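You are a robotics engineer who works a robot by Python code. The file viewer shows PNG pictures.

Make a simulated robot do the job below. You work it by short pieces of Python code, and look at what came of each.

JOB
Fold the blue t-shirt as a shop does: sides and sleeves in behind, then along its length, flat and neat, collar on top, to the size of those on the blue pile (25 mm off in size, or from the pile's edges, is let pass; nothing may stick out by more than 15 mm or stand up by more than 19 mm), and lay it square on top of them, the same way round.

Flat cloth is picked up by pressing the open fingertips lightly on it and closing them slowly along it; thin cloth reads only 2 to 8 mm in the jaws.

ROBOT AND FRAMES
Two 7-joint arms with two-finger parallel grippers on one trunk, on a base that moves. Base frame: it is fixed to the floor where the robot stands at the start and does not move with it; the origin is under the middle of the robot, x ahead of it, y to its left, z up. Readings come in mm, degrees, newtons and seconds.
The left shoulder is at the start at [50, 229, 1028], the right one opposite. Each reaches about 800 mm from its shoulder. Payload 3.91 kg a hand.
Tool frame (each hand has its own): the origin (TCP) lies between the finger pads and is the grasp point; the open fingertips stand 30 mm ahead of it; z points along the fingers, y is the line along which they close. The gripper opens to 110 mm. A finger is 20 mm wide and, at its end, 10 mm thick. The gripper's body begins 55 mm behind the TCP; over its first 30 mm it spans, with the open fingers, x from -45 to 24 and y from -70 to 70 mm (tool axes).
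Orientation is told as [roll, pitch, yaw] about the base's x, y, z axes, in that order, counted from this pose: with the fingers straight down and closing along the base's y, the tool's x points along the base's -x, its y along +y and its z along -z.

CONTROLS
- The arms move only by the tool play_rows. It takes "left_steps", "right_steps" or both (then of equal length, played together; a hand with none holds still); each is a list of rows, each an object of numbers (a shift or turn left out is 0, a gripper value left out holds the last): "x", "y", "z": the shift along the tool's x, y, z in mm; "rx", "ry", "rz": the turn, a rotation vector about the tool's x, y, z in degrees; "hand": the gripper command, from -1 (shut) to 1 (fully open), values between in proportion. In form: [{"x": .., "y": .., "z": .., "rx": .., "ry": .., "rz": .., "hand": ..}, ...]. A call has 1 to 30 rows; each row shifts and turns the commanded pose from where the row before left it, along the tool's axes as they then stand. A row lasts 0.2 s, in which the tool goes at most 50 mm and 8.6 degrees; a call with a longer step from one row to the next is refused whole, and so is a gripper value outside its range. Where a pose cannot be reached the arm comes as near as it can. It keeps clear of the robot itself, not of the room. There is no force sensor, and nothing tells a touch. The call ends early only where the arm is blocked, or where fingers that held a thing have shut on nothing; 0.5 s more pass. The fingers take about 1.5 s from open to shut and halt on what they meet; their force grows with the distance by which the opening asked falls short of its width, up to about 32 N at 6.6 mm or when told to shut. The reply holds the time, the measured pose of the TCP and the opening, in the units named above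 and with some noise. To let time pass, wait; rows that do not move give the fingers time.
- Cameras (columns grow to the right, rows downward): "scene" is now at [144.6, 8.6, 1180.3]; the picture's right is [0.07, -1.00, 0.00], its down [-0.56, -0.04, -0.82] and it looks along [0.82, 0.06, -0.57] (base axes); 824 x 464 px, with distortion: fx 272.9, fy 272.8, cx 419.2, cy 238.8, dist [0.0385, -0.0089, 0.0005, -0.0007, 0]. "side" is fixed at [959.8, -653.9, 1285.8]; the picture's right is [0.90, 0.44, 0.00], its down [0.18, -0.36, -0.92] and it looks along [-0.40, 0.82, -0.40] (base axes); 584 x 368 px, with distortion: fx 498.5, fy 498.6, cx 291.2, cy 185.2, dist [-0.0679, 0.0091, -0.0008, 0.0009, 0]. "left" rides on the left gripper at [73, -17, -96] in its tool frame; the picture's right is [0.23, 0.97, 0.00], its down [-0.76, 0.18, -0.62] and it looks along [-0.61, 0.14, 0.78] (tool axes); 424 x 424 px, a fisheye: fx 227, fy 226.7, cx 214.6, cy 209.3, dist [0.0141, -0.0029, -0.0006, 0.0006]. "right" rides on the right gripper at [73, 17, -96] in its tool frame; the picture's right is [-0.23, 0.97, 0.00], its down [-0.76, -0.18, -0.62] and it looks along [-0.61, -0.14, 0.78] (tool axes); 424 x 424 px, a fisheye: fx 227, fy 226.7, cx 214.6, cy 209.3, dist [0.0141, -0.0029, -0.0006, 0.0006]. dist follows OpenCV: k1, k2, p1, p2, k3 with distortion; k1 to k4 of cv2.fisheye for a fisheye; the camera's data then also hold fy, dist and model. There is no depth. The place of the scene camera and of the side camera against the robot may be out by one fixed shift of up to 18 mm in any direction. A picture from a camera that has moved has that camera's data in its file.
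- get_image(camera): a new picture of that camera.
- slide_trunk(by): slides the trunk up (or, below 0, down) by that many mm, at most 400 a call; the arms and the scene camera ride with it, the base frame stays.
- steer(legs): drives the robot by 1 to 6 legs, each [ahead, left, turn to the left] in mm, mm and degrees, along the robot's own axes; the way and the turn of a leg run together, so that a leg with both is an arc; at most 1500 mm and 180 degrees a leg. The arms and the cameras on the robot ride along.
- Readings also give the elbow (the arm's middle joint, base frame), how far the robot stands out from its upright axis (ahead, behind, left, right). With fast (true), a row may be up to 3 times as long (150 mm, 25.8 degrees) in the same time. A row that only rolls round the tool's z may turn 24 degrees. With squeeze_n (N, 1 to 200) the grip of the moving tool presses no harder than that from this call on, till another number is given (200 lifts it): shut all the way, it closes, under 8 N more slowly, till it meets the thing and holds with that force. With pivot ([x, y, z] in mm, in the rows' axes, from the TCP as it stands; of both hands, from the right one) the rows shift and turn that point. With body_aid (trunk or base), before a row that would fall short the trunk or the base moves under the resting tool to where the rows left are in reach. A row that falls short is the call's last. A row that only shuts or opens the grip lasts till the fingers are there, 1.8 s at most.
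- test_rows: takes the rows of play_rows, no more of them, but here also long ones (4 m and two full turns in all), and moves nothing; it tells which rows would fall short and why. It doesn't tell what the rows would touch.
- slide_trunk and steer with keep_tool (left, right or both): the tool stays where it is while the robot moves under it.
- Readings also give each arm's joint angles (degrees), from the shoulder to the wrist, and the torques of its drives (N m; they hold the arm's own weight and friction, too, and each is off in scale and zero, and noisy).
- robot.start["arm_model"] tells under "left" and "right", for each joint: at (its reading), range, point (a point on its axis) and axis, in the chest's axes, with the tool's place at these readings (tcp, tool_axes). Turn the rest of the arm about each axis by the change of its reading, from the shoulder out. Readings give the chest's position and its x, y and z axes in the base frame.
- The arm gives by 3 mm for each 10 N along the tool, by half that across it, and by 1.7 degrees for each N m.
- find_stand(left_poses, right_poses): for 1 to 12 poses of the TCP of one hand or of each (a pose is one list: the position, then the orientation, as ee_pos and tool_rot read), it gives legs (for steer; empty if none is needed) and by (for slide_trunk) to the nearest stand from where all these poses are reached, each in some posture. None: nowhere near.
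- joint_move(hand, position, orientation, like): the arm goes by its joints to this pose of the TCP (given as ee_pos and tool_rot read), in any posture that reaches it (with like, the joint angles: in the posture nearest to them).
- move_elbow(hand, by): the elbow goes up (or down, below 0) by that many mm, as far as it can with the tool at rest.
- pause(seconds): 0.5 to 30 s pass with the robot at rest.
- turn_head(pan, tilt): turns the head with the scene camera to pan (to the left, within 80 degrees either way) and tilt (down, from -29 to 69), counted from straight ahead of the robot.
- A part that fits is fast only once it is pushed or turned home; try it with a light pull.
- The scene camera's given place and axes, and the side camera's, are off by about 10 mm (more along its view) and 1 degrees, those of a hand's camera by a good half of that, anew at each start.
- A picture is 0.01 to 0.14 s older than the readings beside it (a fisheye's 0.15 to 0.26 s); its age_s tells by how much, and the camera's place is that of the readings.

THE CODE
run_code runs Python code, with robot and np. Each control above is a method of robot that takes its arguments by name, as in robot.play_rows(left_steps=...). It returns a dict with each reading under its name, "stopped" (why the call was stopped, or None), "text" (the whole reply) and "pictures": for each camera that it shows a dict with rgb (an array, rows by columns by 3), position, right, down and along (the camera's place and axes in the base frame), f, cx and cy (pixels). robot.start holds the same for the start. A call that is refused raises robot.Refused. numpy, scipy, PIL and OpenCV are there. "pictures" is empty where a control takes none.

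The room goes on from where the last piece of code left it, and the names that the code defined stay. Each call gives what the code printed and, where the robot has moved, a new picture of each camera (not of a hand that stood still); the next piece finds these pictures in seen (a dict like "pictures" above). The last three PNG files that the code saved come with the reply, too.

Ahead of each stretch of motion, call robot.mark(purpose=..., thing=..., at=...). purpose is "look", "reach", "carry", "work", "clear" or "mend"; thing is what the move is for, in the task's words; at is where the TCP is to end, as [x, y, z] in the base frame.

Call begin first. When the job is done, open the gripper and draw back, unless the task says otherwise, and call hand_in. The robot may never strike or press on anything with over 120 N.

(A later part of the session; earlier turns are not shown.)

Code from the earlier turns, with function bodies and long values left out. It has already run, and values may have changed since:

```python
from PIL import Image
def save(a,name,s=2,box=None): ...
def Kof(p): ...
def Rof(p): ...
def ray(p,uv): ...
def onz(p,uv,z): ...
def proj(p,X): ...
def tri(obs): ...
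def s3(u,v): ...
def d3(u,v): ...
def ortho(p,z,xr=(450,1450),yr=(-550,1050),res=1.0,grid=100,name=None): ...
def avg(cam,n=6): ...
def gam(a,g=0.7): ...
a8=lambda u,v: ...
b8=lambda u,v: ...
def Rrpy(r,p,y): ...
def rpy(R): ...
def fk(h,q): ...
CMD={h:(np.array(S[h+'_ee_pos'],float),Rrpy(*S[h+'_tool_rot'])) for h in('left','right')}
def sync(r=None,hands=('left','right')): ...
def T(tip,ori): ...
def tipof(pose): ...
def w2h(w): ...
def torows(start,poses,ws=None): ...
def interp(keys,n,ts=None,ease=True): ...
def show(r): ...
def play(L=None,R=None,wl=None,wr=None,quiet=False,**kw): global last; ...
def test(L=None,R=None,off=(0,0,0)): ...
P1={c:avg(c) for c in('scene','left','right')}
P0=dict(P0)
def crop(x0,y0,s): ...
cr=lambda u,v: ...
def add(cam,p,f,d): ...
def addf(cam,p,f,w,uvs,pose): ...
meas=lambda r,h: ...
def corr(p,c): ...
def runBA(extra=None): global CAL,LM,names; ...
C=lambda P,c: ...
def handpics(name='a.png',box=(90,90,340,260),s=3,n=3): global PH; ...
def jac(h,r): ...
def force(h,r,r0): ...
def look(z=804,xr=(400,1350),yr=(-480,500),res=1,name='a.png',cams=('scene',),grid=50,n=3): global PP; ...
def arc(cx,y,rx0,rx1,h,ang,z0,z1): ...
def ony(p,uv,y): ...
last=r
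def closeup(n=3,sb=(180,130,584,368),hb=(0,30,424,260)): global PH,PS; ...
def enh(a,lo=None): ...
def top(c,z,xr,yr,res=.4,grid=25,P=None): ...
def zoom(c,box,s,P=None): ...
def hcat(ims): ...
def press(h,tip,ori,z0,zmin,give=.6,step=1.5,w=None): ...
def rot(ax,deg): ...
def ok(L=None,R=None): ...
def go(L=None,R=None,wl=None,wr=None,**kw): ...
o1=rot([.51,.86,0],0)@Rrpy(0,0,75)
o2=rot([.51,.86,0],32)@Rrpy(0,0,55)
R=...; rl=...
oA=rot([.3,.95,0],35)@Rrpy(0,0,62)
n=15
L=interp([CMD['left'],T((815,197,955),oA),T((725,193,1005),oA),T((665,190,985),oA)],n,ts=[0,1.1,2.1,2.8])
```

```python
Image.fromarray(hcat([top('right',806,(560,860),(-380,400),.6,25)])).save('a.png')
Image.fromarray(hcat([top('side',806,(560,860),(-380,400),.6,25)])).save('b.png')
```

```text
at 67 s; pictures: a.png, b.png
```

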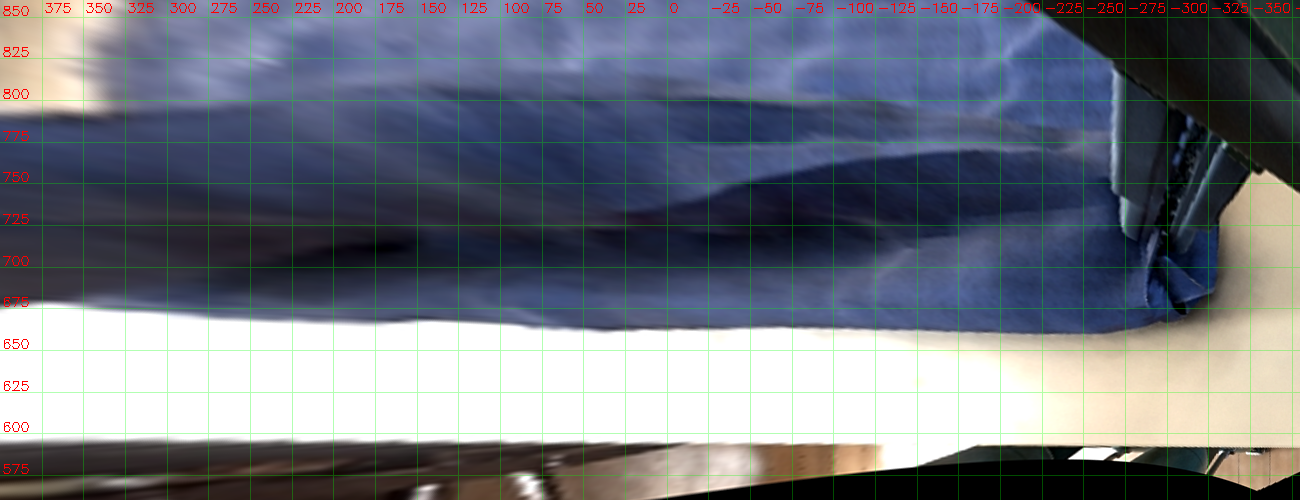

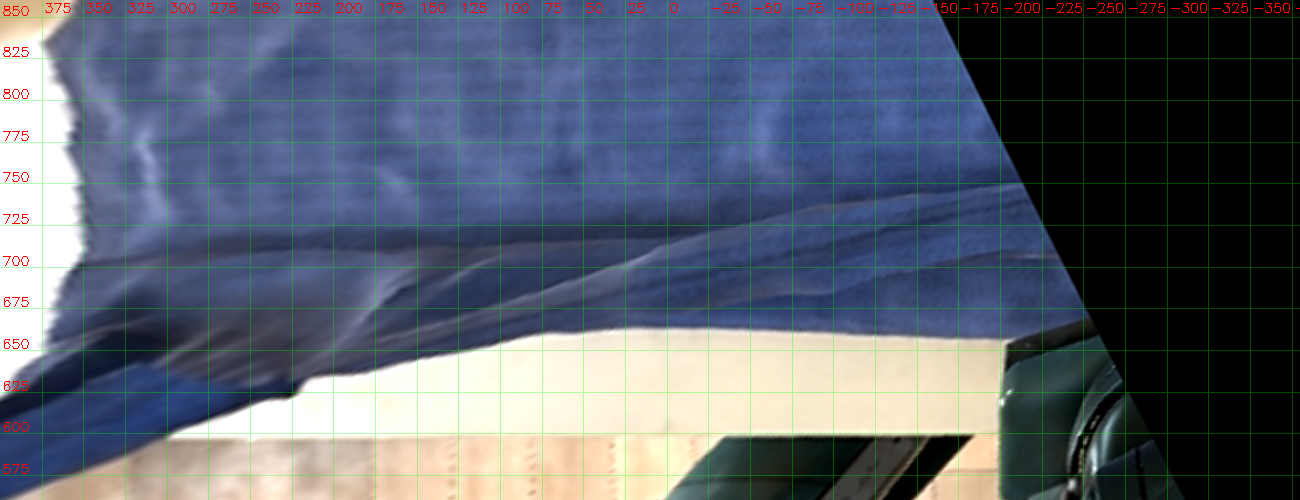

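```python
robot.mark(purpose='mend',thing='blue t-shirt, open near flap to reset its fold',at=[478,195,940])
r=robot.steer(legs=[[-200,0,0]],keep_tool='both'); last=r; show(r); sync()
n=14
oB=rot([0,1,0],-15)@Rrpy(0,0,105)
L=interp([CMD['left'],T((560,192,965),rot([0,1,0],10)@Rrpy(0,0,85)),T((472,195,905),oB)],n)
R=interp([CMD['right'],T((650,-305,858),(28,-12,0)),T((592,-303,838),(20,-30,0))],n)
print(ok(L,R))
```

```text
t=67.5 stop=None base=[434.6, -48.4, 0.3] chest z=1225.1
 left: tip=[664.5 189.5 984.2] err=[-0.5 -0.5 -0.8] rot=[34.6, 5.9, 64.1] w=3.1 q=[92.5, 55.7, -105.8, 127.1, -69.1, 99.3, -46.6] tq=[9.81, -0.13, 3.75, 1.23, 0.6, 0.28, 0.06] elb=[673.9, 424.0, 1227.9]
 right: tip=[ 707.5 -310.   829.6] err=[-1.6 -1.8 -0.3] rot=[41.6, 0.3, -0.6] w=3.7 q=[-27.5, 58.6, 0.8, 114.3, -86.1, 66.5, -172.2] tq=[2.97, 7.39, 4.01, 3.85, 0.62, -0.09, -0.08] elb=[430.9, -544.9, 1072.9]
NOT OK left hand would fall short: row 4, 5, 6, 7, 8, 9, 10, 11, 12, 13, 14 (row 4: joint 4 at its end (1 is at the shoulder); short by 6.0 mm and 2.0 degrees; no clear posture reaches the last pose from here; it does with the base 100.0 mm ahead and 0.0 to the left and the trunk moved by -300.0; with body_aid the robot looks for a place from which the rows are in reach)
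right hand would fall short: row 10, 11, 12, 13, 14 (row 10: joint 1, 4, 7 at its end (1 is at the shoulder); short by 7.0 mm and 2.0 degrees; another posture of the arm reaches the last pose; with body_aid the robot looks for a place from which the rows are in reach)
False
at 67 s; pictures: scene, side
```

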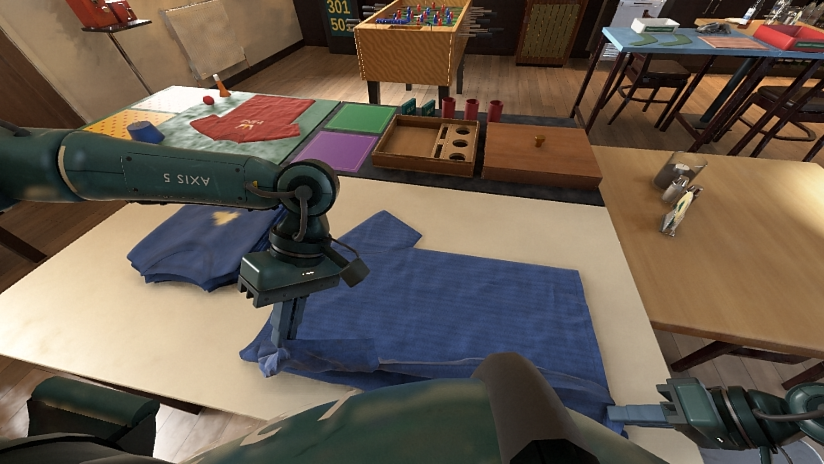

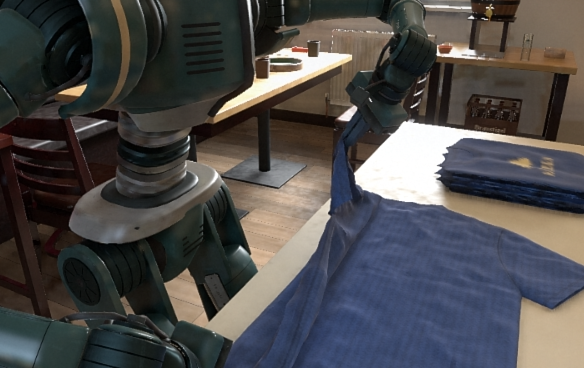

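```python
print(last['text'][-700:])
```

```text
gles: [92.5, 55.7, -105.8, 127.1, -69.1, 99.3, -46.6]
left_joint torques: [9.81, -0.13, 3.75, 1.23, 0.6, 0.28, 0.06]
left_elbow: [673.9, 424.0, 1227.9]
right_ee_pos: [707.4, -329.9, 852.0]
right_tool_rot: [41.6, 0.3, -0.6]
right_gripper_width: 3.7
right_joint angles: [-27.5, 58.6, 0.8, 114.3, -86.1, 66.5, -172.2]
right_joint torques: [2.97, 7.39, 4.01, 3.85, 0.62, -0.09, -0.08]
right_elbow: [430.9, -544.9, 1072.9]
trunk travel left (down, up): [-445.0, 58.0]
robot x, y, heading: [434.6, -48.4, 0.3]
stands out: [400.0, 300.0, 540.0, 570.0]
chest position: [435.3, -51.1, 1225.1]
chest axes: [[1.0, 0.0038, 0.0], [-0.0038, 1.0, 0.0], [0.0, 0.0, 1.0]]
head pan, tilt: [12.0, 47.9]
cut short: leg 1
at 67 s; pictures: none, as the robot has not moved
```

```python
R=interp([CMD['right'],T((690,-305,848),(15,0,0))],6)
r=go(R=R)
if r['right_joint angles'][6]>-165:
    r=robot.steer(legs=[[-210,0,0]],keep_tool='both'); last=r; show(r); sync(); print(r['text'][-100:])
```

```text
t=68.9 stop=None base=[434.6, -48.4, 0.3] chest z=1225.1
 left: tip=[664.6 189.6 984.1] err=[ 0.1  0.1 -0.1] rot=[34.6, 5.9, 64.1] w=3.1 q=[92.5, 55.6, -105.8, 127.1, -69.1, 99.3, -46.6] tq=[9.84, 0.4, 3.8, 1.24, 0.61, 0.28, 0.04] elb=[673.9, 424.0, 1227.9]
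 right: tip=[ 690.1 -305.3  847.8] err=[ 0.1 -0.4 -0.2] rot=[15.2, 0.0, -0.2] w=3.7 q=[-18.1, 65.0, -11.4, 134.1, -117.2, 76.1, -137.5] tq=[3.75, 6.39, 3.15, 3.93, 0.17, -0.05, -0.05] elb=[463.9, -559.1, 1091.0]
t=74.2 stop=None base=[231.9, -49.2, -0.1] chest z=1224.9
 left: tip=[668.  189.8 984.3] err=[3.5 0.4 0.1] rot=[34.5, 6.0, 64.1] w=3.1 q=[91.0, 31.9, -103.3, 72.8, -71.6, 110.3, -76.7] tq=[16.3, -0.08, 4.28, -0.2, 0.28, 0.47, 0.03] elb=[549.9, 326.1, 1224.9]
 right: tip=[ 693.2 -304.2  848.2] err=[3.3 0.8 0.2] rot=[15.0, 0.1, 0.2] w=3.7 q=[29.7, 39.9, -29.9, 92.0, -118.5, 93.8, -154.1] tq=[10.99, 4.7, 4.28, 4.25, 0.23, -0.06, -0.07] elb=[417.0, -471.0, 1020.9]

chest axes: [[1.0, 0.0045, 0.0], [-0.0045, 1.0, 0.0], [0.0, 0.0, 1.0]]
head pan, tilt: [12.0, 47.9]
at 75 s; pictures: scene, right, left, side
```

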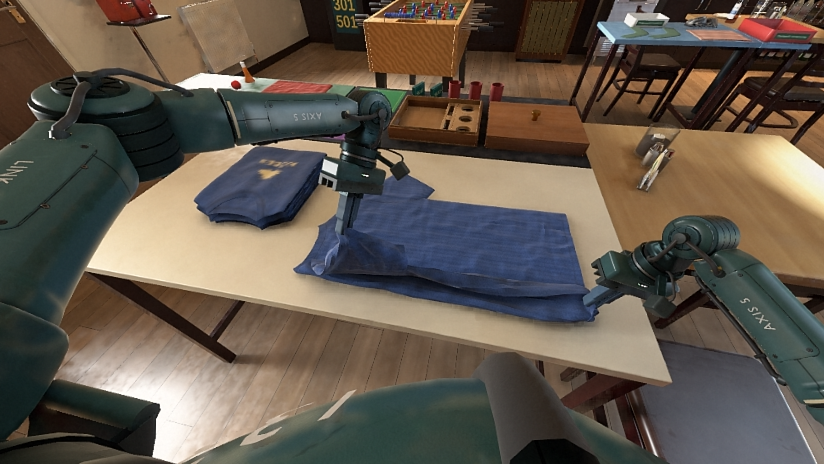

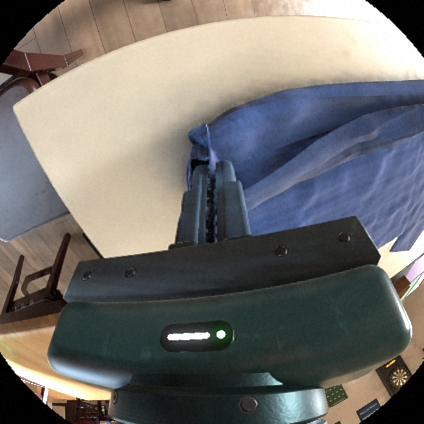

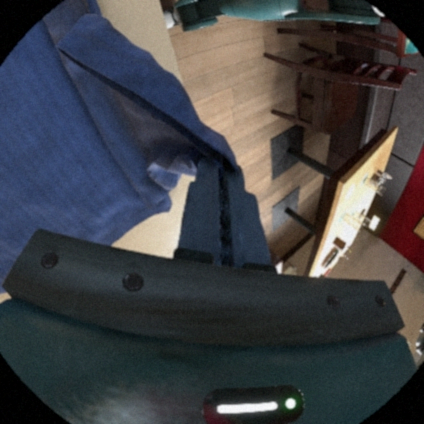

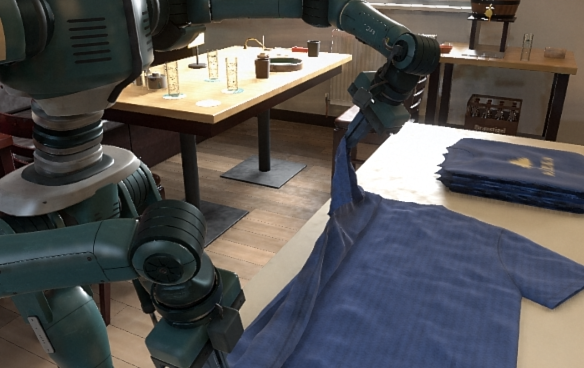

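```python
print('chair back top',tri([(C(P0,'right'),(45,176)),(C(P1,'right'),cr(1003,43))]))
r=robot.move_elbow(hand='right',by=170); last=r; show(r); sync(hands=('right',))
n=14
for tl,xl in ((-15,472),(-5,475),(5,478),(15,480)):
    oB=rot([0,1,0],tl)@Rrpy(0,0,105)
    L=interp([CMD['left'],T((560,192,960),rot([0,1,0],(35+tl)/2)@Rrpy(0,0,85)),T((xl,195,895),oB)],n)
    R=interp([CMD['right'],T((645,-305,856),(15,-14,0)),T((592,-303,836),(15,-30,0))],n)
    if ok(L,R): break
print(tl)
r=go(L,R)
PP={c:avg(c,4) for c in('left','right','side','scene')}
Image.fromarray(top('scene',805,(450,1100),(-380,420),.7,50)).save('c.png')
```

```text
chair back top (array([ 411.1, -555.9,  868.5]), [2.8, 2.8])
t=76.7 stop=None base=[231.9, -49.2, -0.1] chest z=1223.8
 left: tip=[667.9 189.9 983.9] err=[-0.1  0.1 -0.4] rot=[34.5, 6.0, 64.1] w=3.1 q=[91.1, 32.0, -103.3, 72.8, -71.6, 110.4, -76.7] tq=[16.53, 0.67, 4.46, 0.29, 0.41, 0.54, 0.08] elb=[550.1, 326.0, 1223.9]
 right: tip=[ 693.6 -303.9  848.3] err=[0.4 0.3 0.1] rot=[15.0, 0.1, 0.2] w=3.7 q=[83.4, 54.0, -110.8, 92.0, -81.3, 55.2, -147.1] tq=[11.62, 0.61, 5.3, 1.08, 0.31, -0.01, -0.13] elb=[476.0, -519.9, 1194.2]
NOT OK left hand would fall short: row 11, 12, 13, 14 (row 11: joint 4 at its end (1 is at the shoulder); short by 12.0 mm and 3.0 degrees; the last pose is in reach with the trunk moved by -300.0 mm; with body_aid the robot looks for a place from which the rows are in reach)
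NOT OK left hand would fall short: row 13, 14 (row 13: joint 4 at its end (1 is at the shoulder); short by 10.0 mm and 2.0 degrees; the last pose is in reach with the trunk moved by 50.0 mm; with body_aid the robot looks for a place from which the rows are in reach)
5
t=80.3 stop=None base=[231.9, -49.2, -0.1] chest z=1225.7
 left: tip=[477.4 195.3 894.6] err=[-0.6  0.4 -0.4] rot=[4.9, -1.1, 104.9] w=3.1 q=[85.3, 70.3, -114.1, 140.0, -108.6, 74.7, -3.3] tq=[7.18, 0.97, 3.29, 2.4, 0.2, -0.04, 0.03] elb=[397.0, 463.7, 1207.9]
 right: tip=[ 591.7 -303.1  835.5] err=[-0.4 -0.2 -0.6] rot=[15.3, -30.2, -0.2] w=3.7 q=[65.4, 77.2, -112.5, 128.4, -160.3, 35.5, -97.6] tq=[6.07, 3.15, 3.63, 3.22, -0.09, -0.18, -0.14] elb=[357.0, -579.1, 1183.0]
at 82 s; pictures: scene, right, left, side, c.png
```

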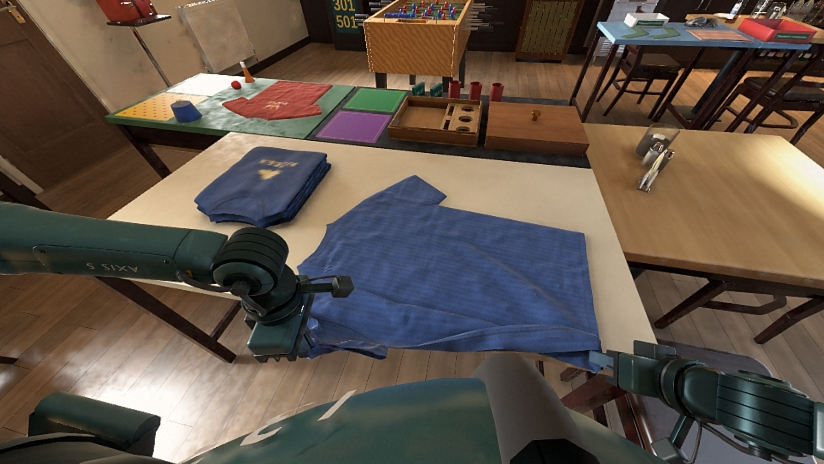

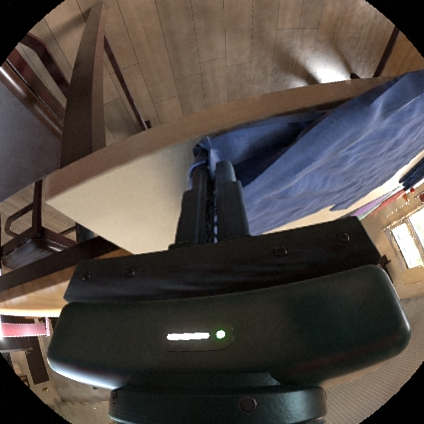

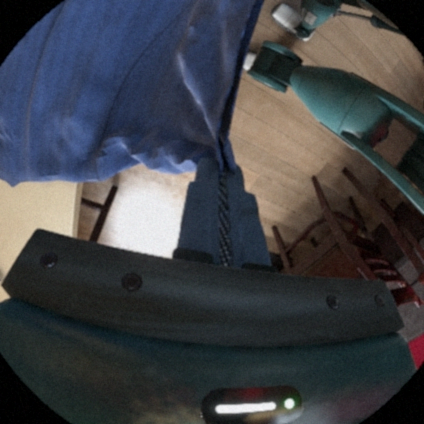

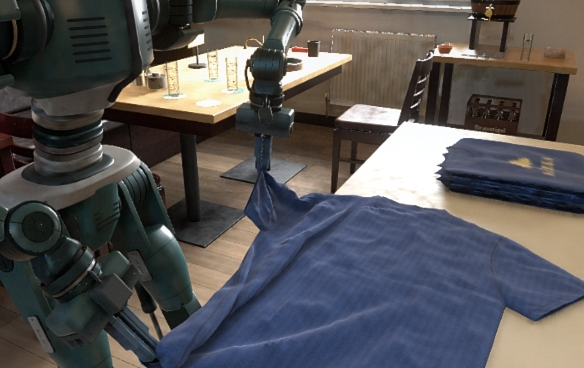

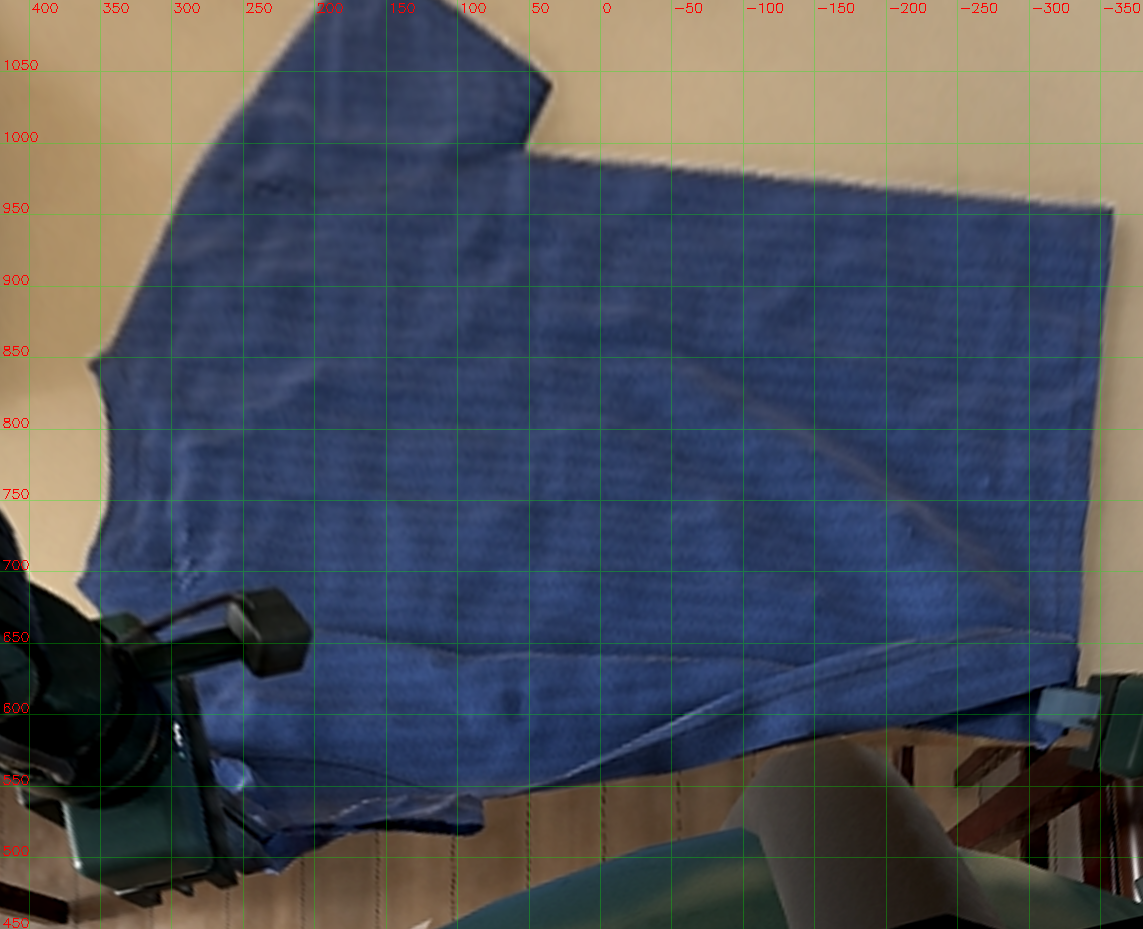

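```python
Image.fromarray(hcat([zoom('right',(150,90,360,240),5),zoom('scene',(520,305,640,385),7)])).save('a.png')
Image.fromarray(hcat([zoom('side',(100,160,400,368),5)])).save('b.png')
```

```text
at 82 s; pictures: a.png, b.png
```

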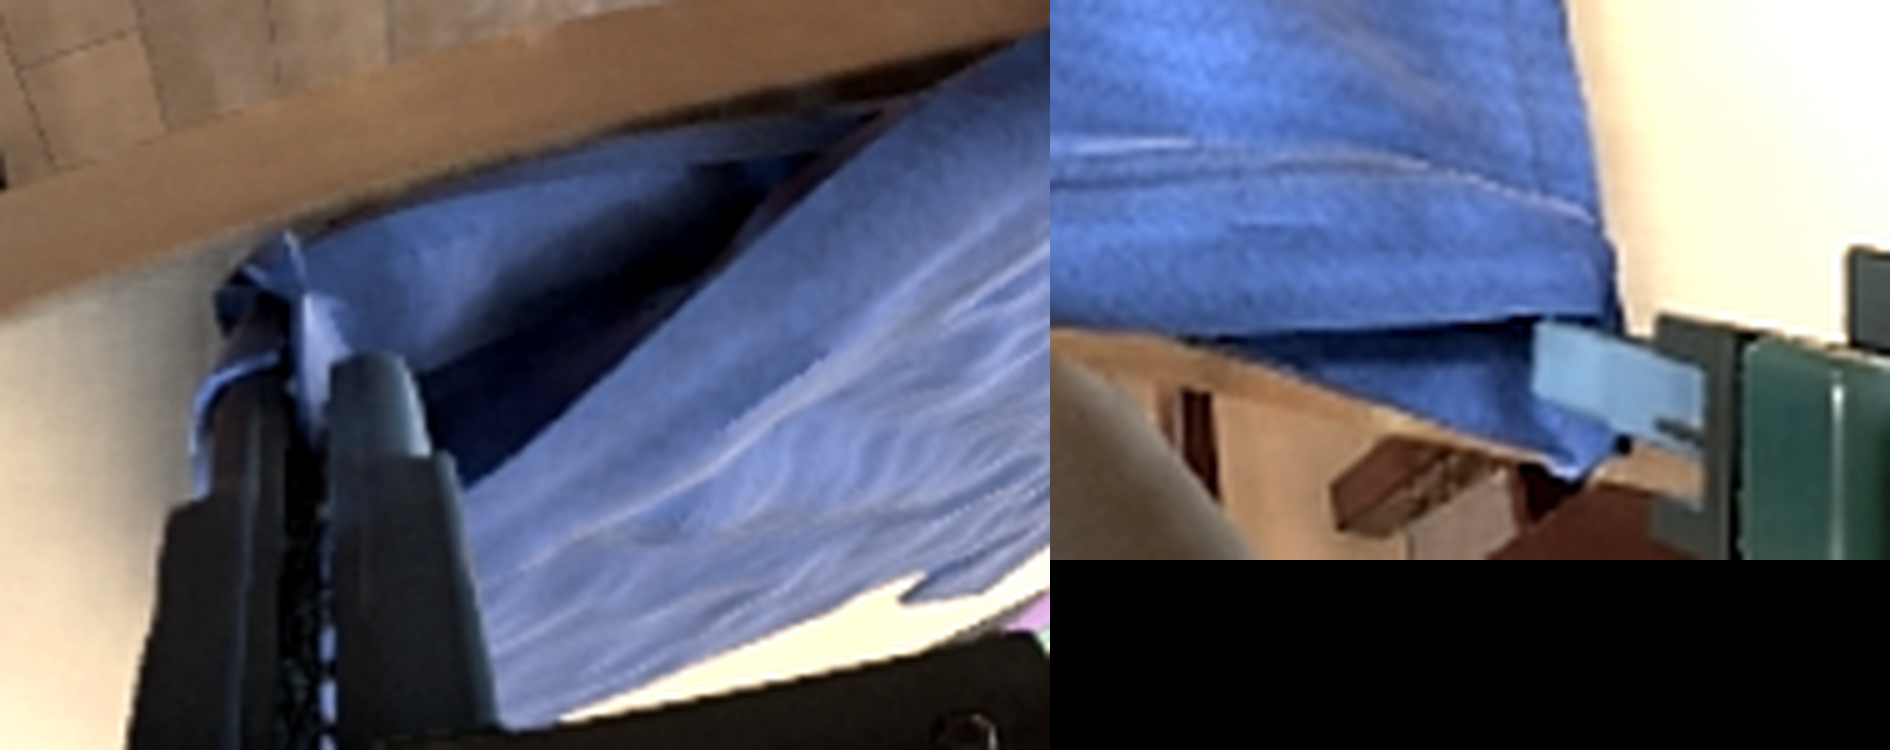

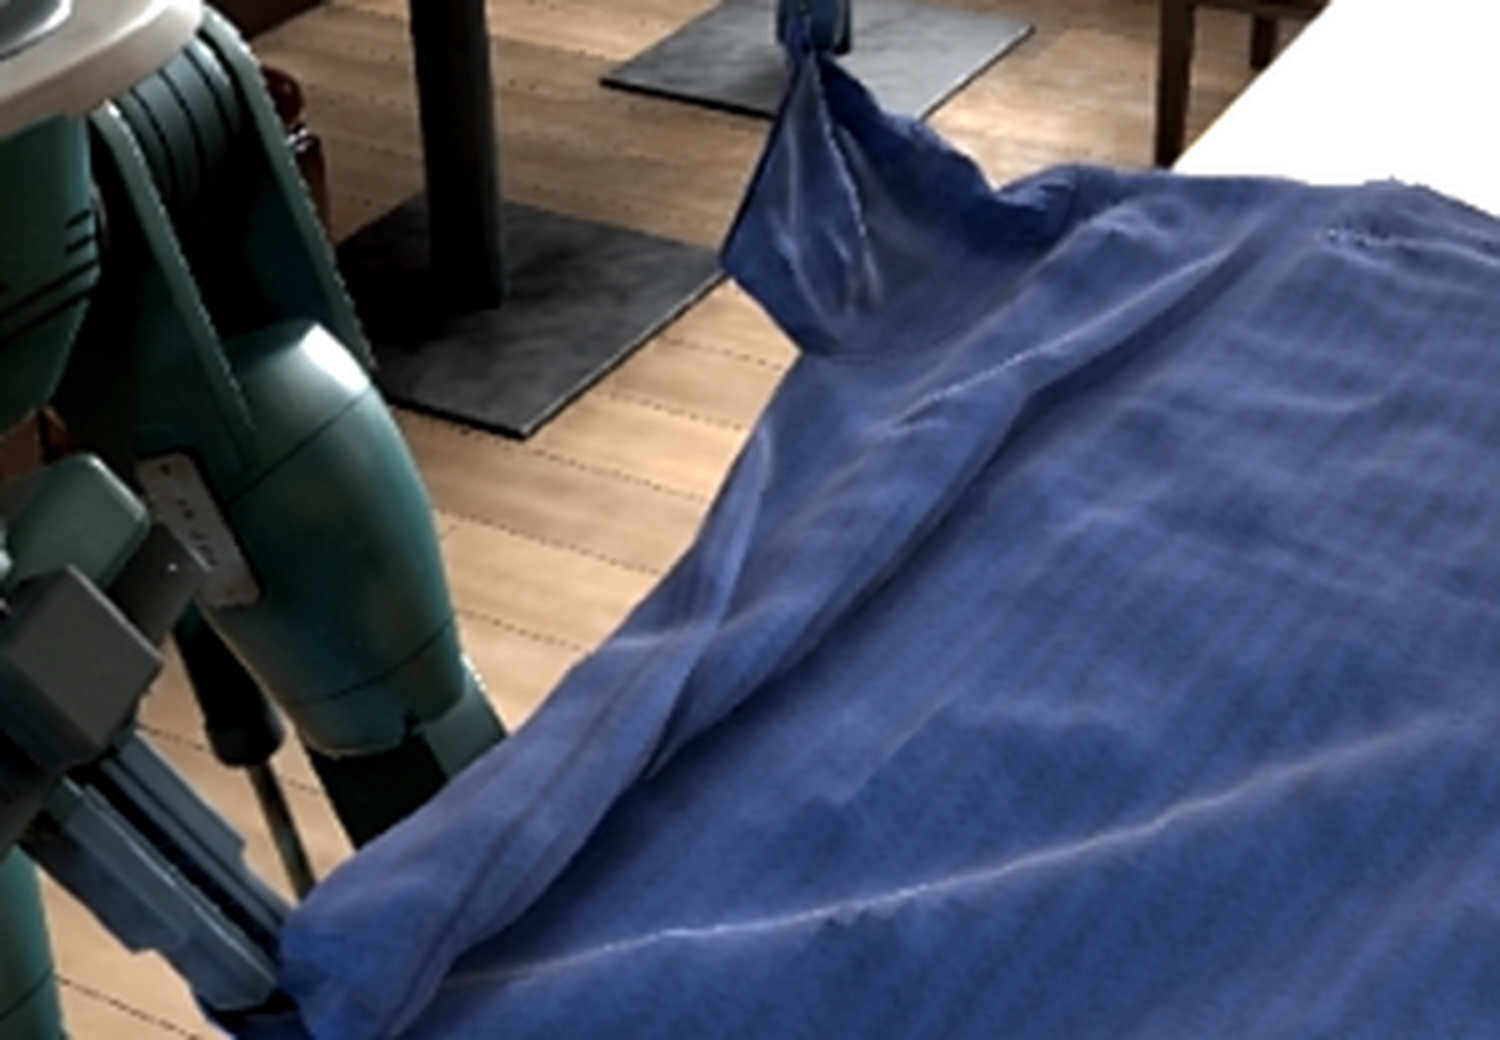

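```python
robot.mark(purpose='mend',thing='blue t-shirt, near hem corner',at=[600,-360,900])
p0=tipof(CMD['right'])
R=interp([CMD['right'],T(p0+[-1,-3,1],(15,-30,0)),T((585,-335,858),(15,-22,0)),T((610,-345,880),(10,-10,0))],9,ts=[0,3,6,9],ease=False)
r=go(R=R,wr=[16,26,34]+[36]*6)
PP={c:avg(c,4) for c in('right','side','scene')}
Image.fromarray(hcat([zoom('right',(150,40,400,240),4),zoom('scene',(480,290,640,390),5)])).save('a.png')
Image.fromarray(hcat([zoom('side',(100,160,400,368),4)])).save('b.png')
```

```text
t=84.2 stop=None base=[231.9, -49.2, -0.1] chest z=1225.2
 left: tip=[477.9 195.3 894.7] err=[-0.1  0.4 -0.3] rot=[4.9, -1.1, 104.8] w=3.1 q=[85.3, 70.3, -114.1, 139.9, -108.4, 74.8, -3.4] tq=[7.53, 1.21, 3.38, 2.94, 0.19, -0.01, 0.03] elb=[396.9, 464.0, 1206.9]
 right: tip=[ 610.5 -345.3  880. ] err=[ 0.4 -0.3  0. ] rot=[9.9, -10.1, 0.3] w=34.4 q=[86.2, 75.9, -112.9, 120.6, -106.0, 53.7, -132.5] tq=[7.03, 0.09, 5.02, 1.64, -0.04, -0.15, -0.06] elb=[374.0, -576.0, 1211.0]
at 86 s; pictures: scene, right, side, a.png, b.png
```

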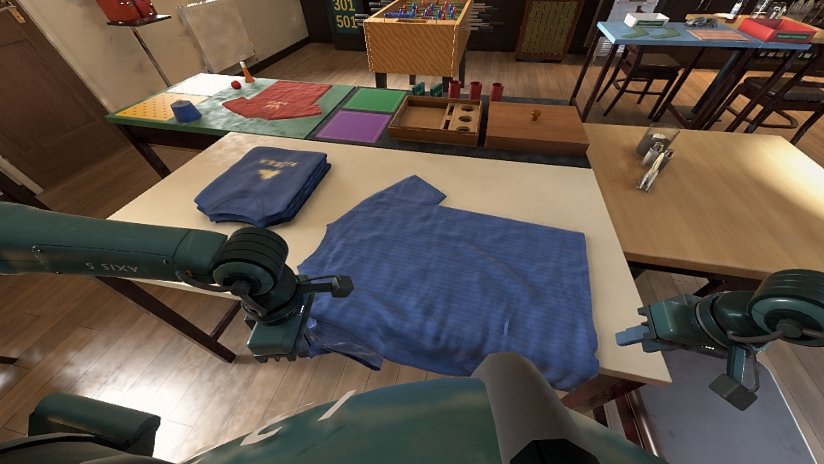

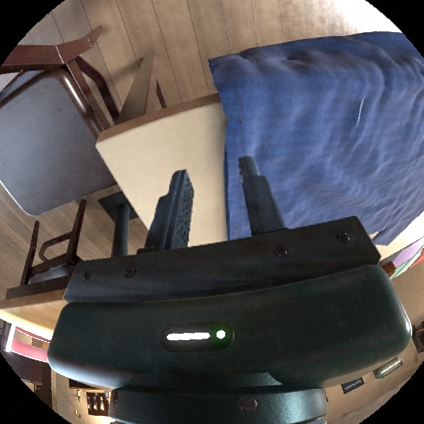

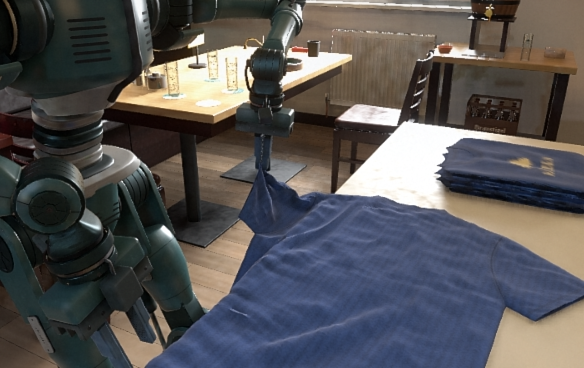

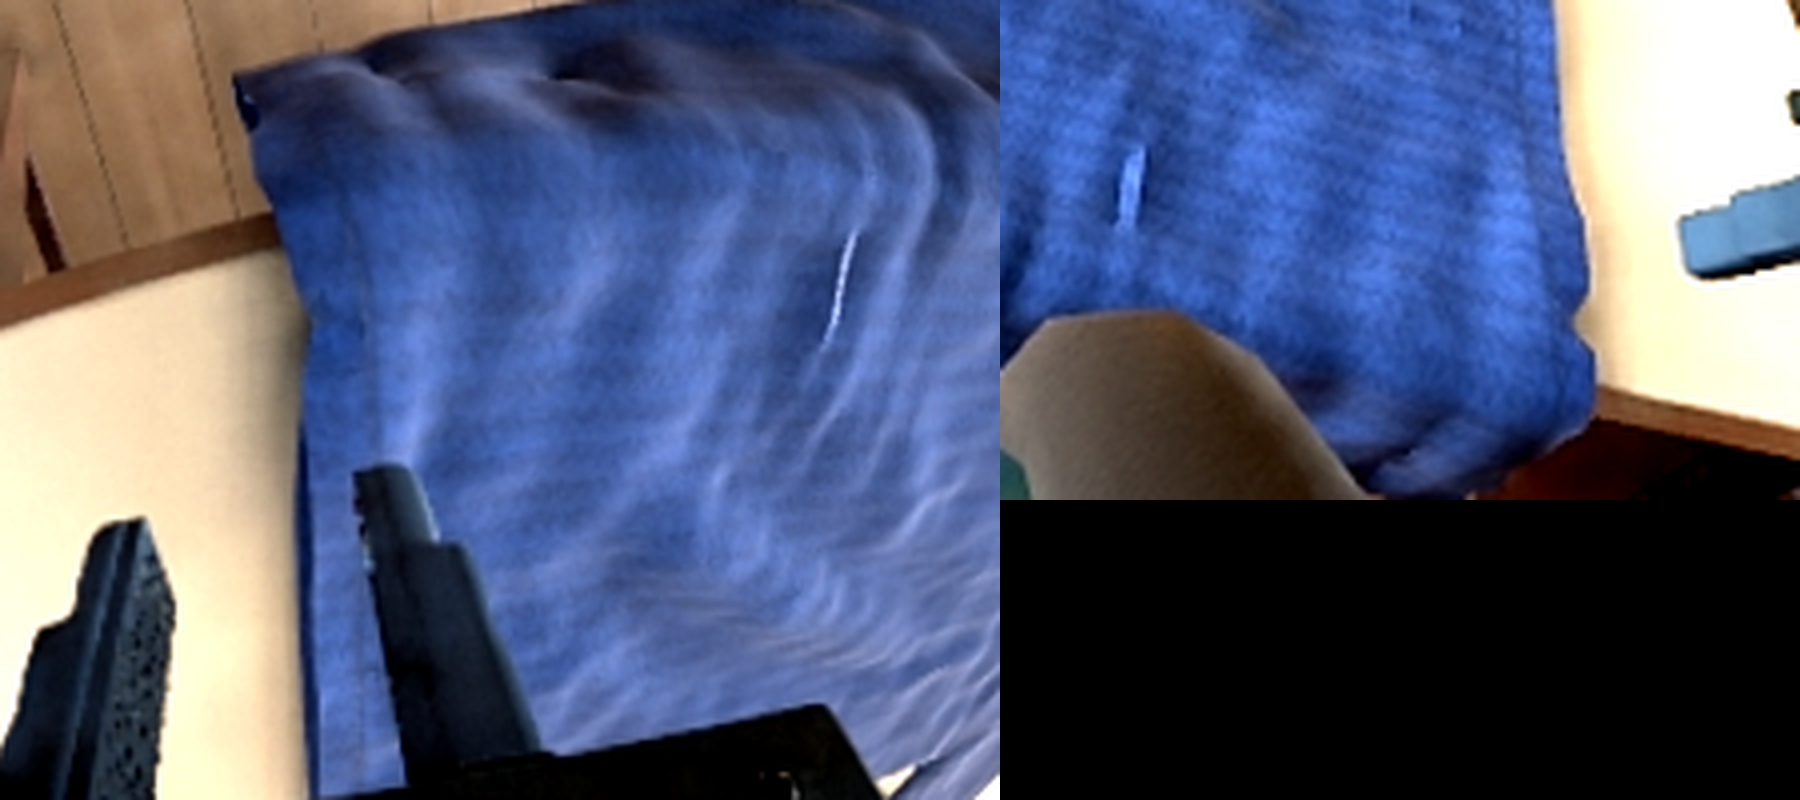

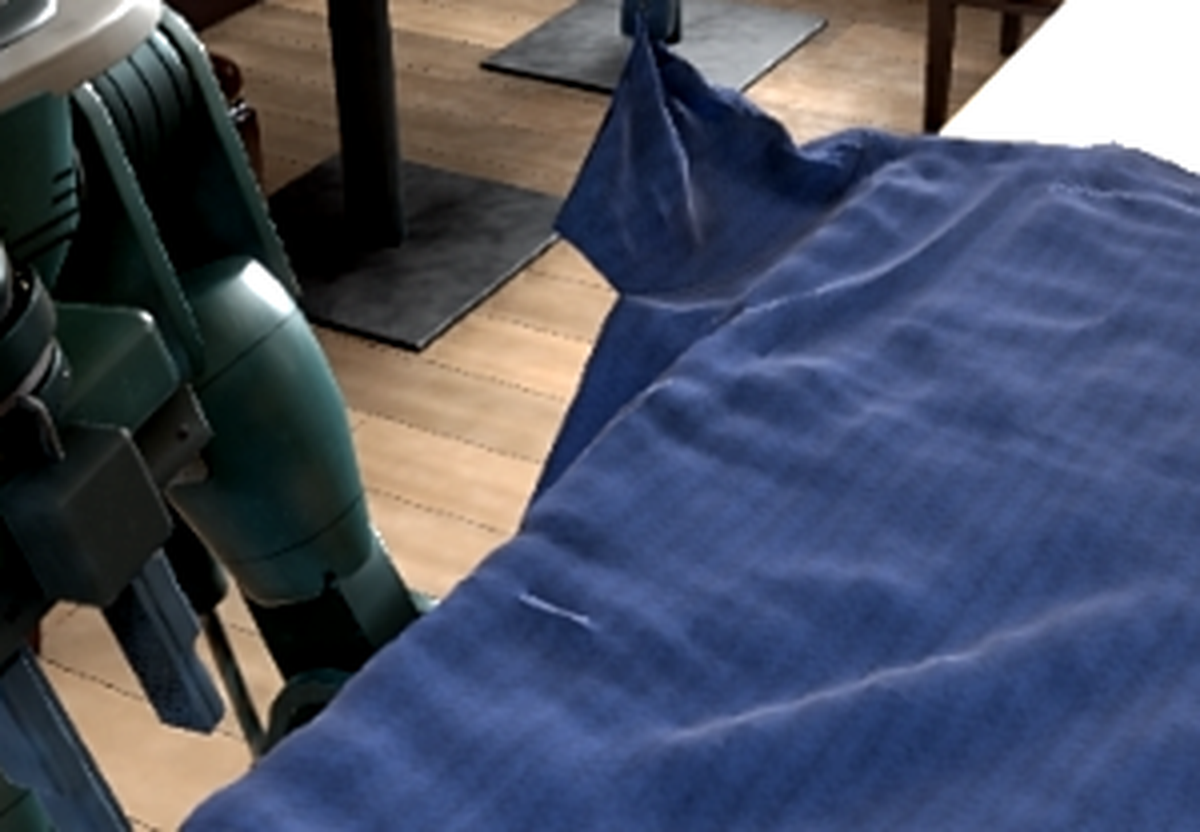

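```python
robot.mark(purpose='mend',thing='blue t-shirt, slide hem end square',at=[960,-312,835])
o=(0,-30,0)
R=interp([CMD['right'],T((800,-332,875),(3,-22,0)),T((912,-322,835),o),T((922,-321,808.3),o)],14,ts=[0,1.2,2.2,2.9])
R+=interp([R[-1],T((980,-312,808.3),o)],7)
R+=interp([R[-1],T((975,-312,845),o)],3)
r=go(R=R)
PP={c:avg(c,4) for c in('right','side','scene')}
Image.fromarray(top('scene',805,(450,1200),(-400,420),.8,50)).save('c.png')
```

```text
NOT OK right hand would fall short: row 19, 20, 21 (row 19: joint 7 at its end (1 is at the shoulder); short by 11.0 mm and 0.0 degrees; the last pose is in reach with the trunk moved by -50.0 mm; with body_aid the robot looks for a place from which the rows are in reach)
Traceback (most recent call last):
  File "code46", line 7, in <module>
    r=go(R=R)
  File "code34", line 15, in go
    if not ok(L,R): raise RuntimeError('unreachable')
                    ^^^^^^^^^^^^^^^^^^^^^^^^^^^^^^^^^
RuntimeError: unreachable
at 86 s; pictures: scene, side
```

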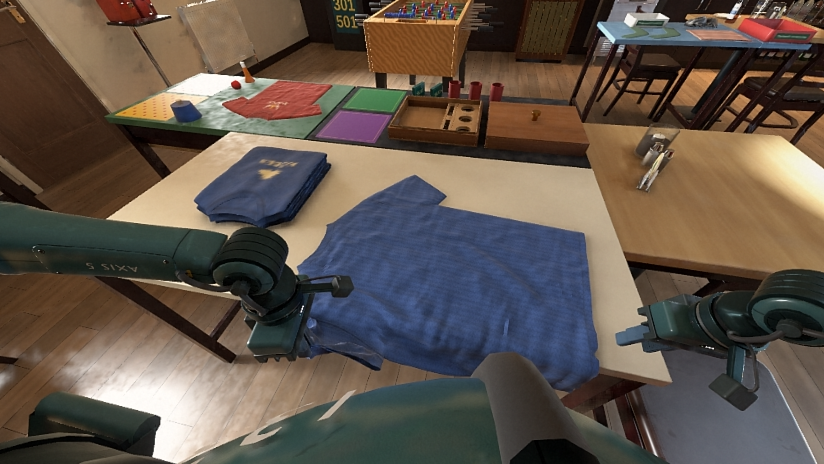

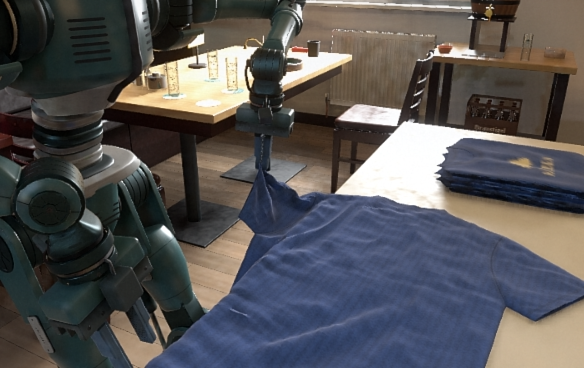

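```python
R=interp([CMD['right'],T((770,-332,875),(3,-22,0)),T((870,-319,835),o),T((880,-318,808.3),o)],13,ts=[0,1.2,2.2,2.9])
R+=interp([R[-1],T((938,-311,808.3),o)],7)
R+=interp([R[-1],T((930,-311,845),o)],3)
r=go(R=R)
PP={c:avg(c,4) for c in('right','side','scene')}
Image.fromarray(top('scene',805,(450,1200),(-400,420),.8,50)).save('c.png')
```

```text
t=91.5 stop=None base=[231.9, -49.2, -0.1] chest z=1224.7
 left: tip=[477.8 195.3 894.9] err=[-0.2  0.4 -0.1] rot=[4.9, -1.1, 104.8] w=3.1 q=[85.4, 70.4, -114.0, 140.0, -108.4, 74.8, -3.4] tq=[6.99, 0.99, 3.27, 2.76, 0.06, -0.01, 0.08] elb=[396.9, 464.0, 1206.9]
 right: tip=[ 929.1 -312.   844.7] err=[-0.8 -1.  -0.3] rot=[0.1, -29.8, -0.1] w=34.4 q=[76.1, 26.6, -103.6, 48.4, -103.4, 40.4, -146.7] tq=[15.88, -0.02, 4.23, -0.4, -0.02, -0.41, -0.15] elb=[557.1, -401.2, 1152.1]
at 92 s; pictures: scene, right, side, c.png
```

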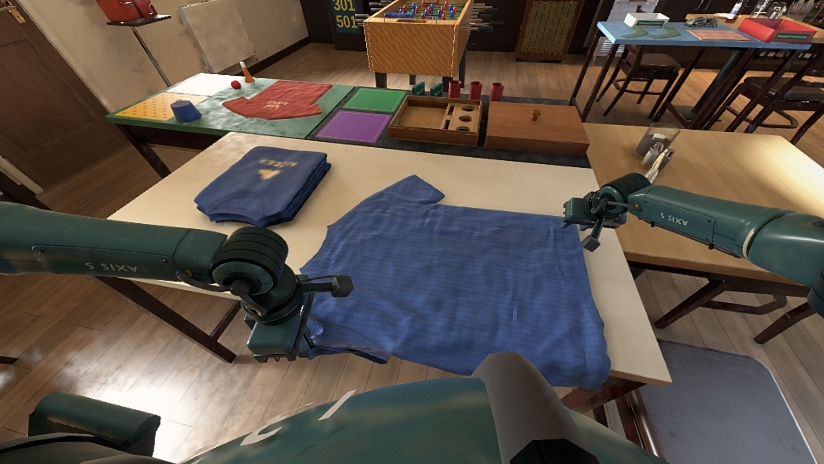

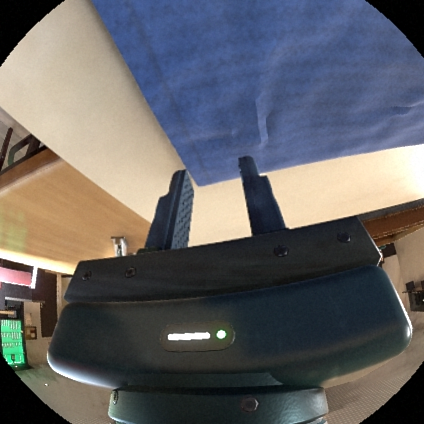

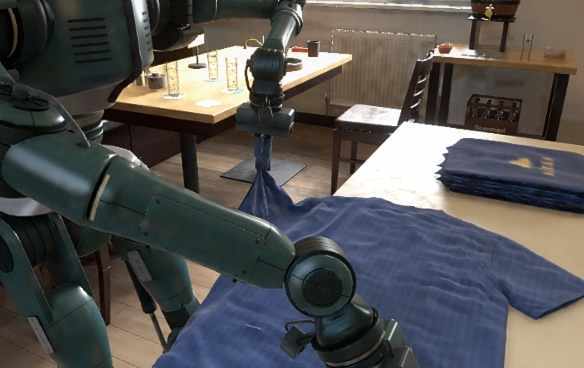

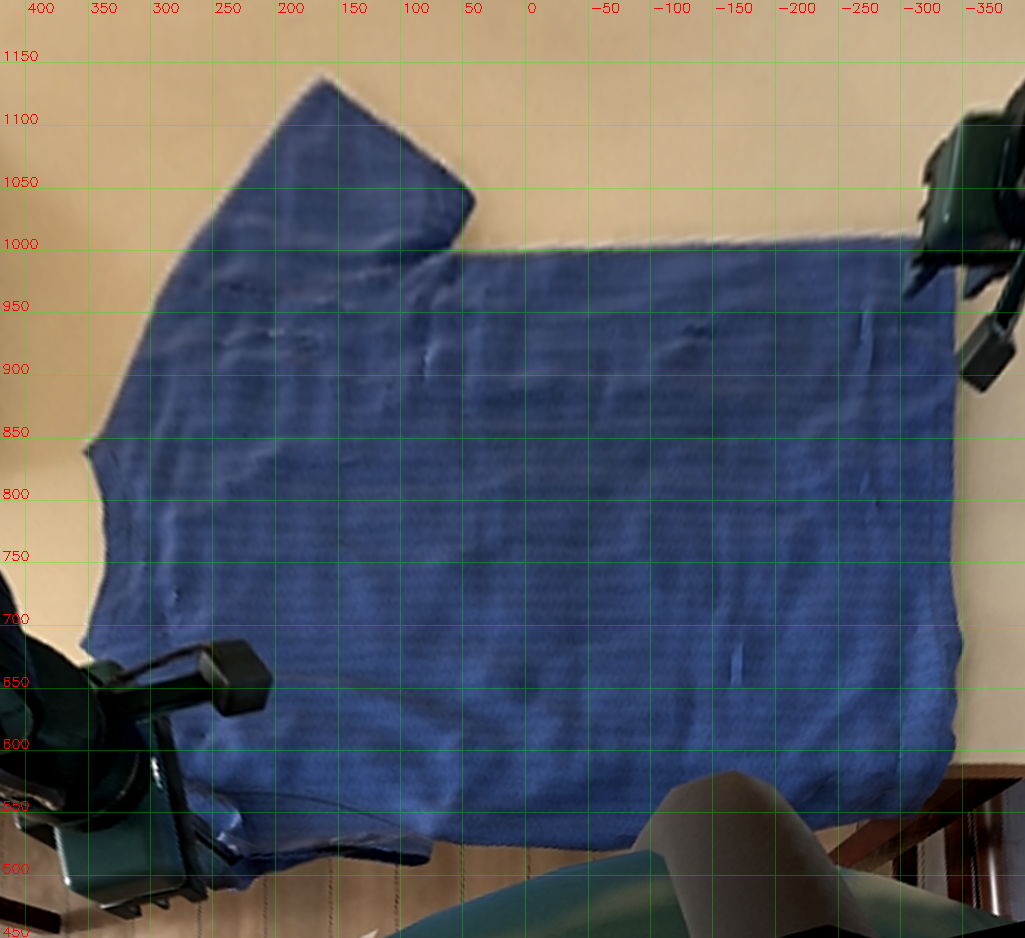

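```python
Image.fromarray(hcat([zoom('scene',(520,320,640,400),6),zoom('side',(130,280,260,368),6)])).save('a.png')
for yw in (-90,90):
  for pt in (-55,-70,-85):
    o=rot([0,1,0],pt)@Rrpy(0,0,yw)
    R=interp([CMD['right'],T((640,-330,900),rot([0,1,0],-35)@Rrpy(0,0,yw*.7)),T((505,-325,820),o),T((505,-320,770),o),T((565,-320,760),o)],22,ts=[0,2,3.4,3.9,4.4],ease=False)
    print(yw,pt,ok(R=R))
```

```text
NOT OK right hand would fall short: row 12, 13 (row 12: joint 5 at its end (1 is at the shoulder); short by 6.0 mm and 1.0 degrees; another posture of the arm reaches the last pose; with body_aid the robot looks for a place from which the rows are in reach)
-90 -55 False
NOT OK right hand would fall short: row 12 (row 12: joint 5 at its end (1 is at the shoulder); short by 20.0 mm and 4.0 degrees; another posture of the arm reaches the last pose; with body_aid the robot looks for a place from which the rows are in reach)
-90 -70 False
-90 -85 True
NOT OK right hand would fall short: row 12, 13, 14, 15, 16, 17, 18, 19, 20 (row 12: joint 5 at its end (1 is at the shoulder); short by 27.0 mm and 5.0 degrees; another posture of the arm reaches the last pose; with body_aid the robot looks for a place from which the rows are in reach)
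90 -55 False
NOT OK right hand would fall short: row 11, 12, 13, 14, 15, 16, 17, 18, 19, 20 (row 11: joint 5 at its end (1 is at the shoulder); short by 8.0 mm and 2.0 degrees; another posture of the arm reaches the last pose; with body_aid the robot looks for a place from which the rows are in reach)
90 -70 False
NOT OK right hand would fall short: row 11, 12, 13, 14, 15, 16, 17, 18, 19, 21, 22 (row 11: joint 5 at its end (1 is at the shoulder); short by 14.0 mm and 4.0 degrees; another posture of the arm reaches the last pose; with body_aid the robot looks for a place from which the rows are in reach)
90 -85 False
at 92 s; pictures: scene, side, a.png
```

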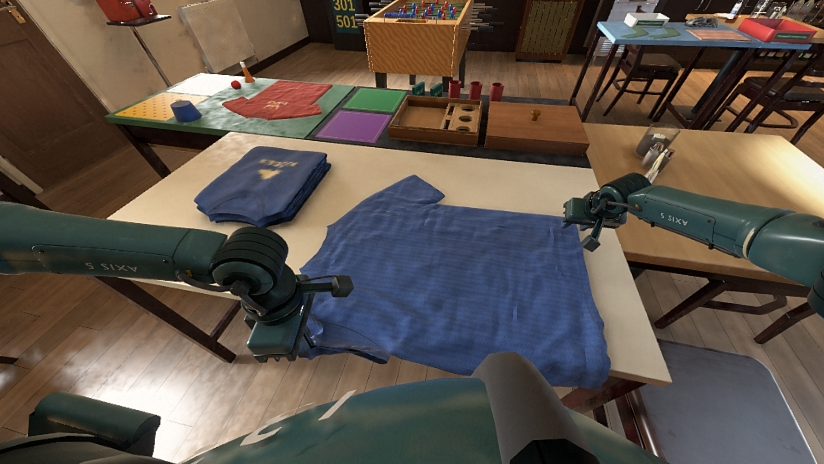

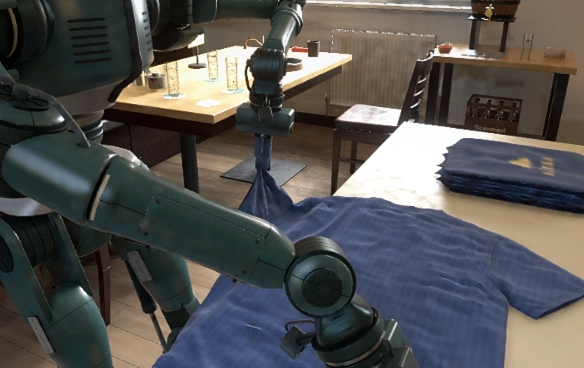

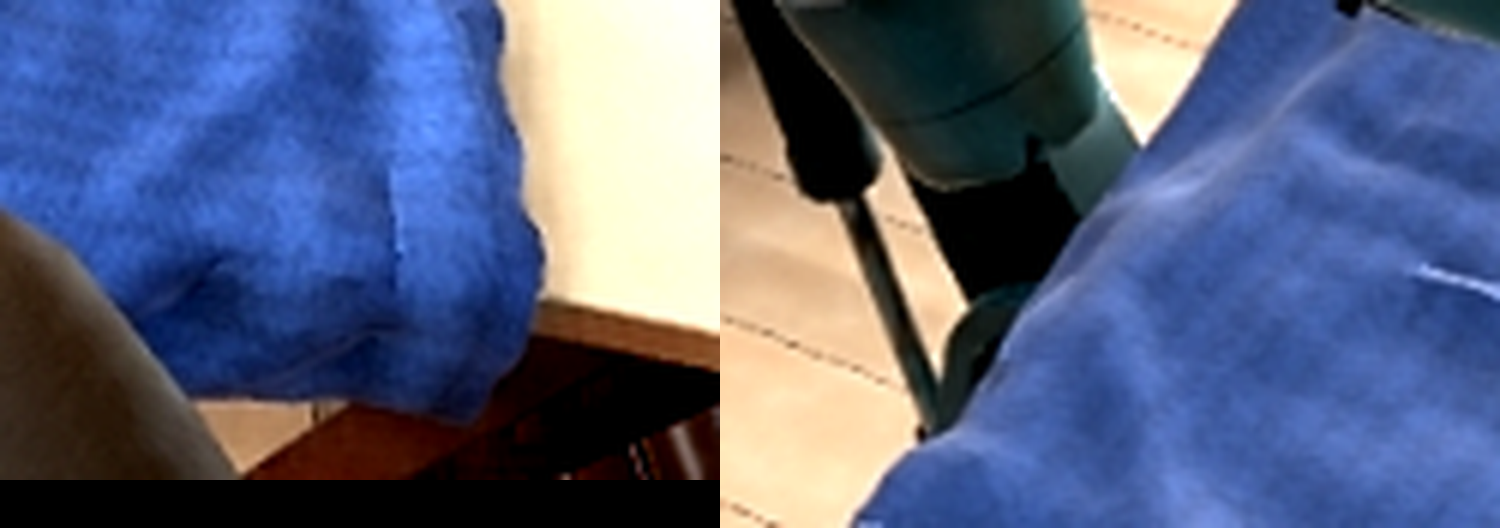

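```python
cS=C(PP,'scene'); print([ony(cS,[(600,390)],y) for y in(-330,-340,-350)])
robot.mark(purpose='reach',thing='blue t-shirt, near hem corner',at=[475,-322,775])
oH=rot([0,1,0],-85)@Rrpy(0,0,-90)
R=interp([CMD['right'],T((640,-330,900),rot([0,1,0],-35)@Rrpy(0,0,-63)),T((505,-325,820),oH),T((500,-322,772),oH)],20,ts=[0,2,3.4,3.9],ease=False)
r=go(R=R,wr=list(np.linspace(40,70,6))+[70]*14)
PP={c:avg(c,4) for c in('right','side','scene')}
Image.fromarray(hcat([zoom('right',(60,20,380,260),4),zoom('scene',(520,320,640,420),5)])).save('a.png')
```

```text
[array([[ 559., -330.,  773.]]), array([[ 566., -340.,  754.]]), array([[ 572., -350.,  734.]])]
t=98.4 stop=None base=[231.9, -49.2, -0.1] chest z=1224.1
 left: tip=[477.7 195.  895. ] err=[-0.3  0.1  0. ] rot=[4.9, -1.1, 104.8] w=3.1 q=[85.5, 70.4, -113.9, 140.1, -108.2, 74.9, -3.4] tq=[6.86, 0.4, 3.19, 2.65, 0.09, -0.04, 0.07] elb=[396.9, 464.0, 1206.9]
 right: tip=[ 499.4 -321.5  771. ] err=[-0.6  0.4 -1.1] rot=[85.2, 0.1, -89.8] w=70.1 q=[-45.1, 24.1, -15.9, 96.3, -137.9, -43.8, -115.1] tq=[-2.86, 1.8, 0.57, 5.2, -0.21, -0.77, -0.09] elb=[92.0, -403.0, 1009.0]
at 98 s; pictures: scene, right, side, a.png
```

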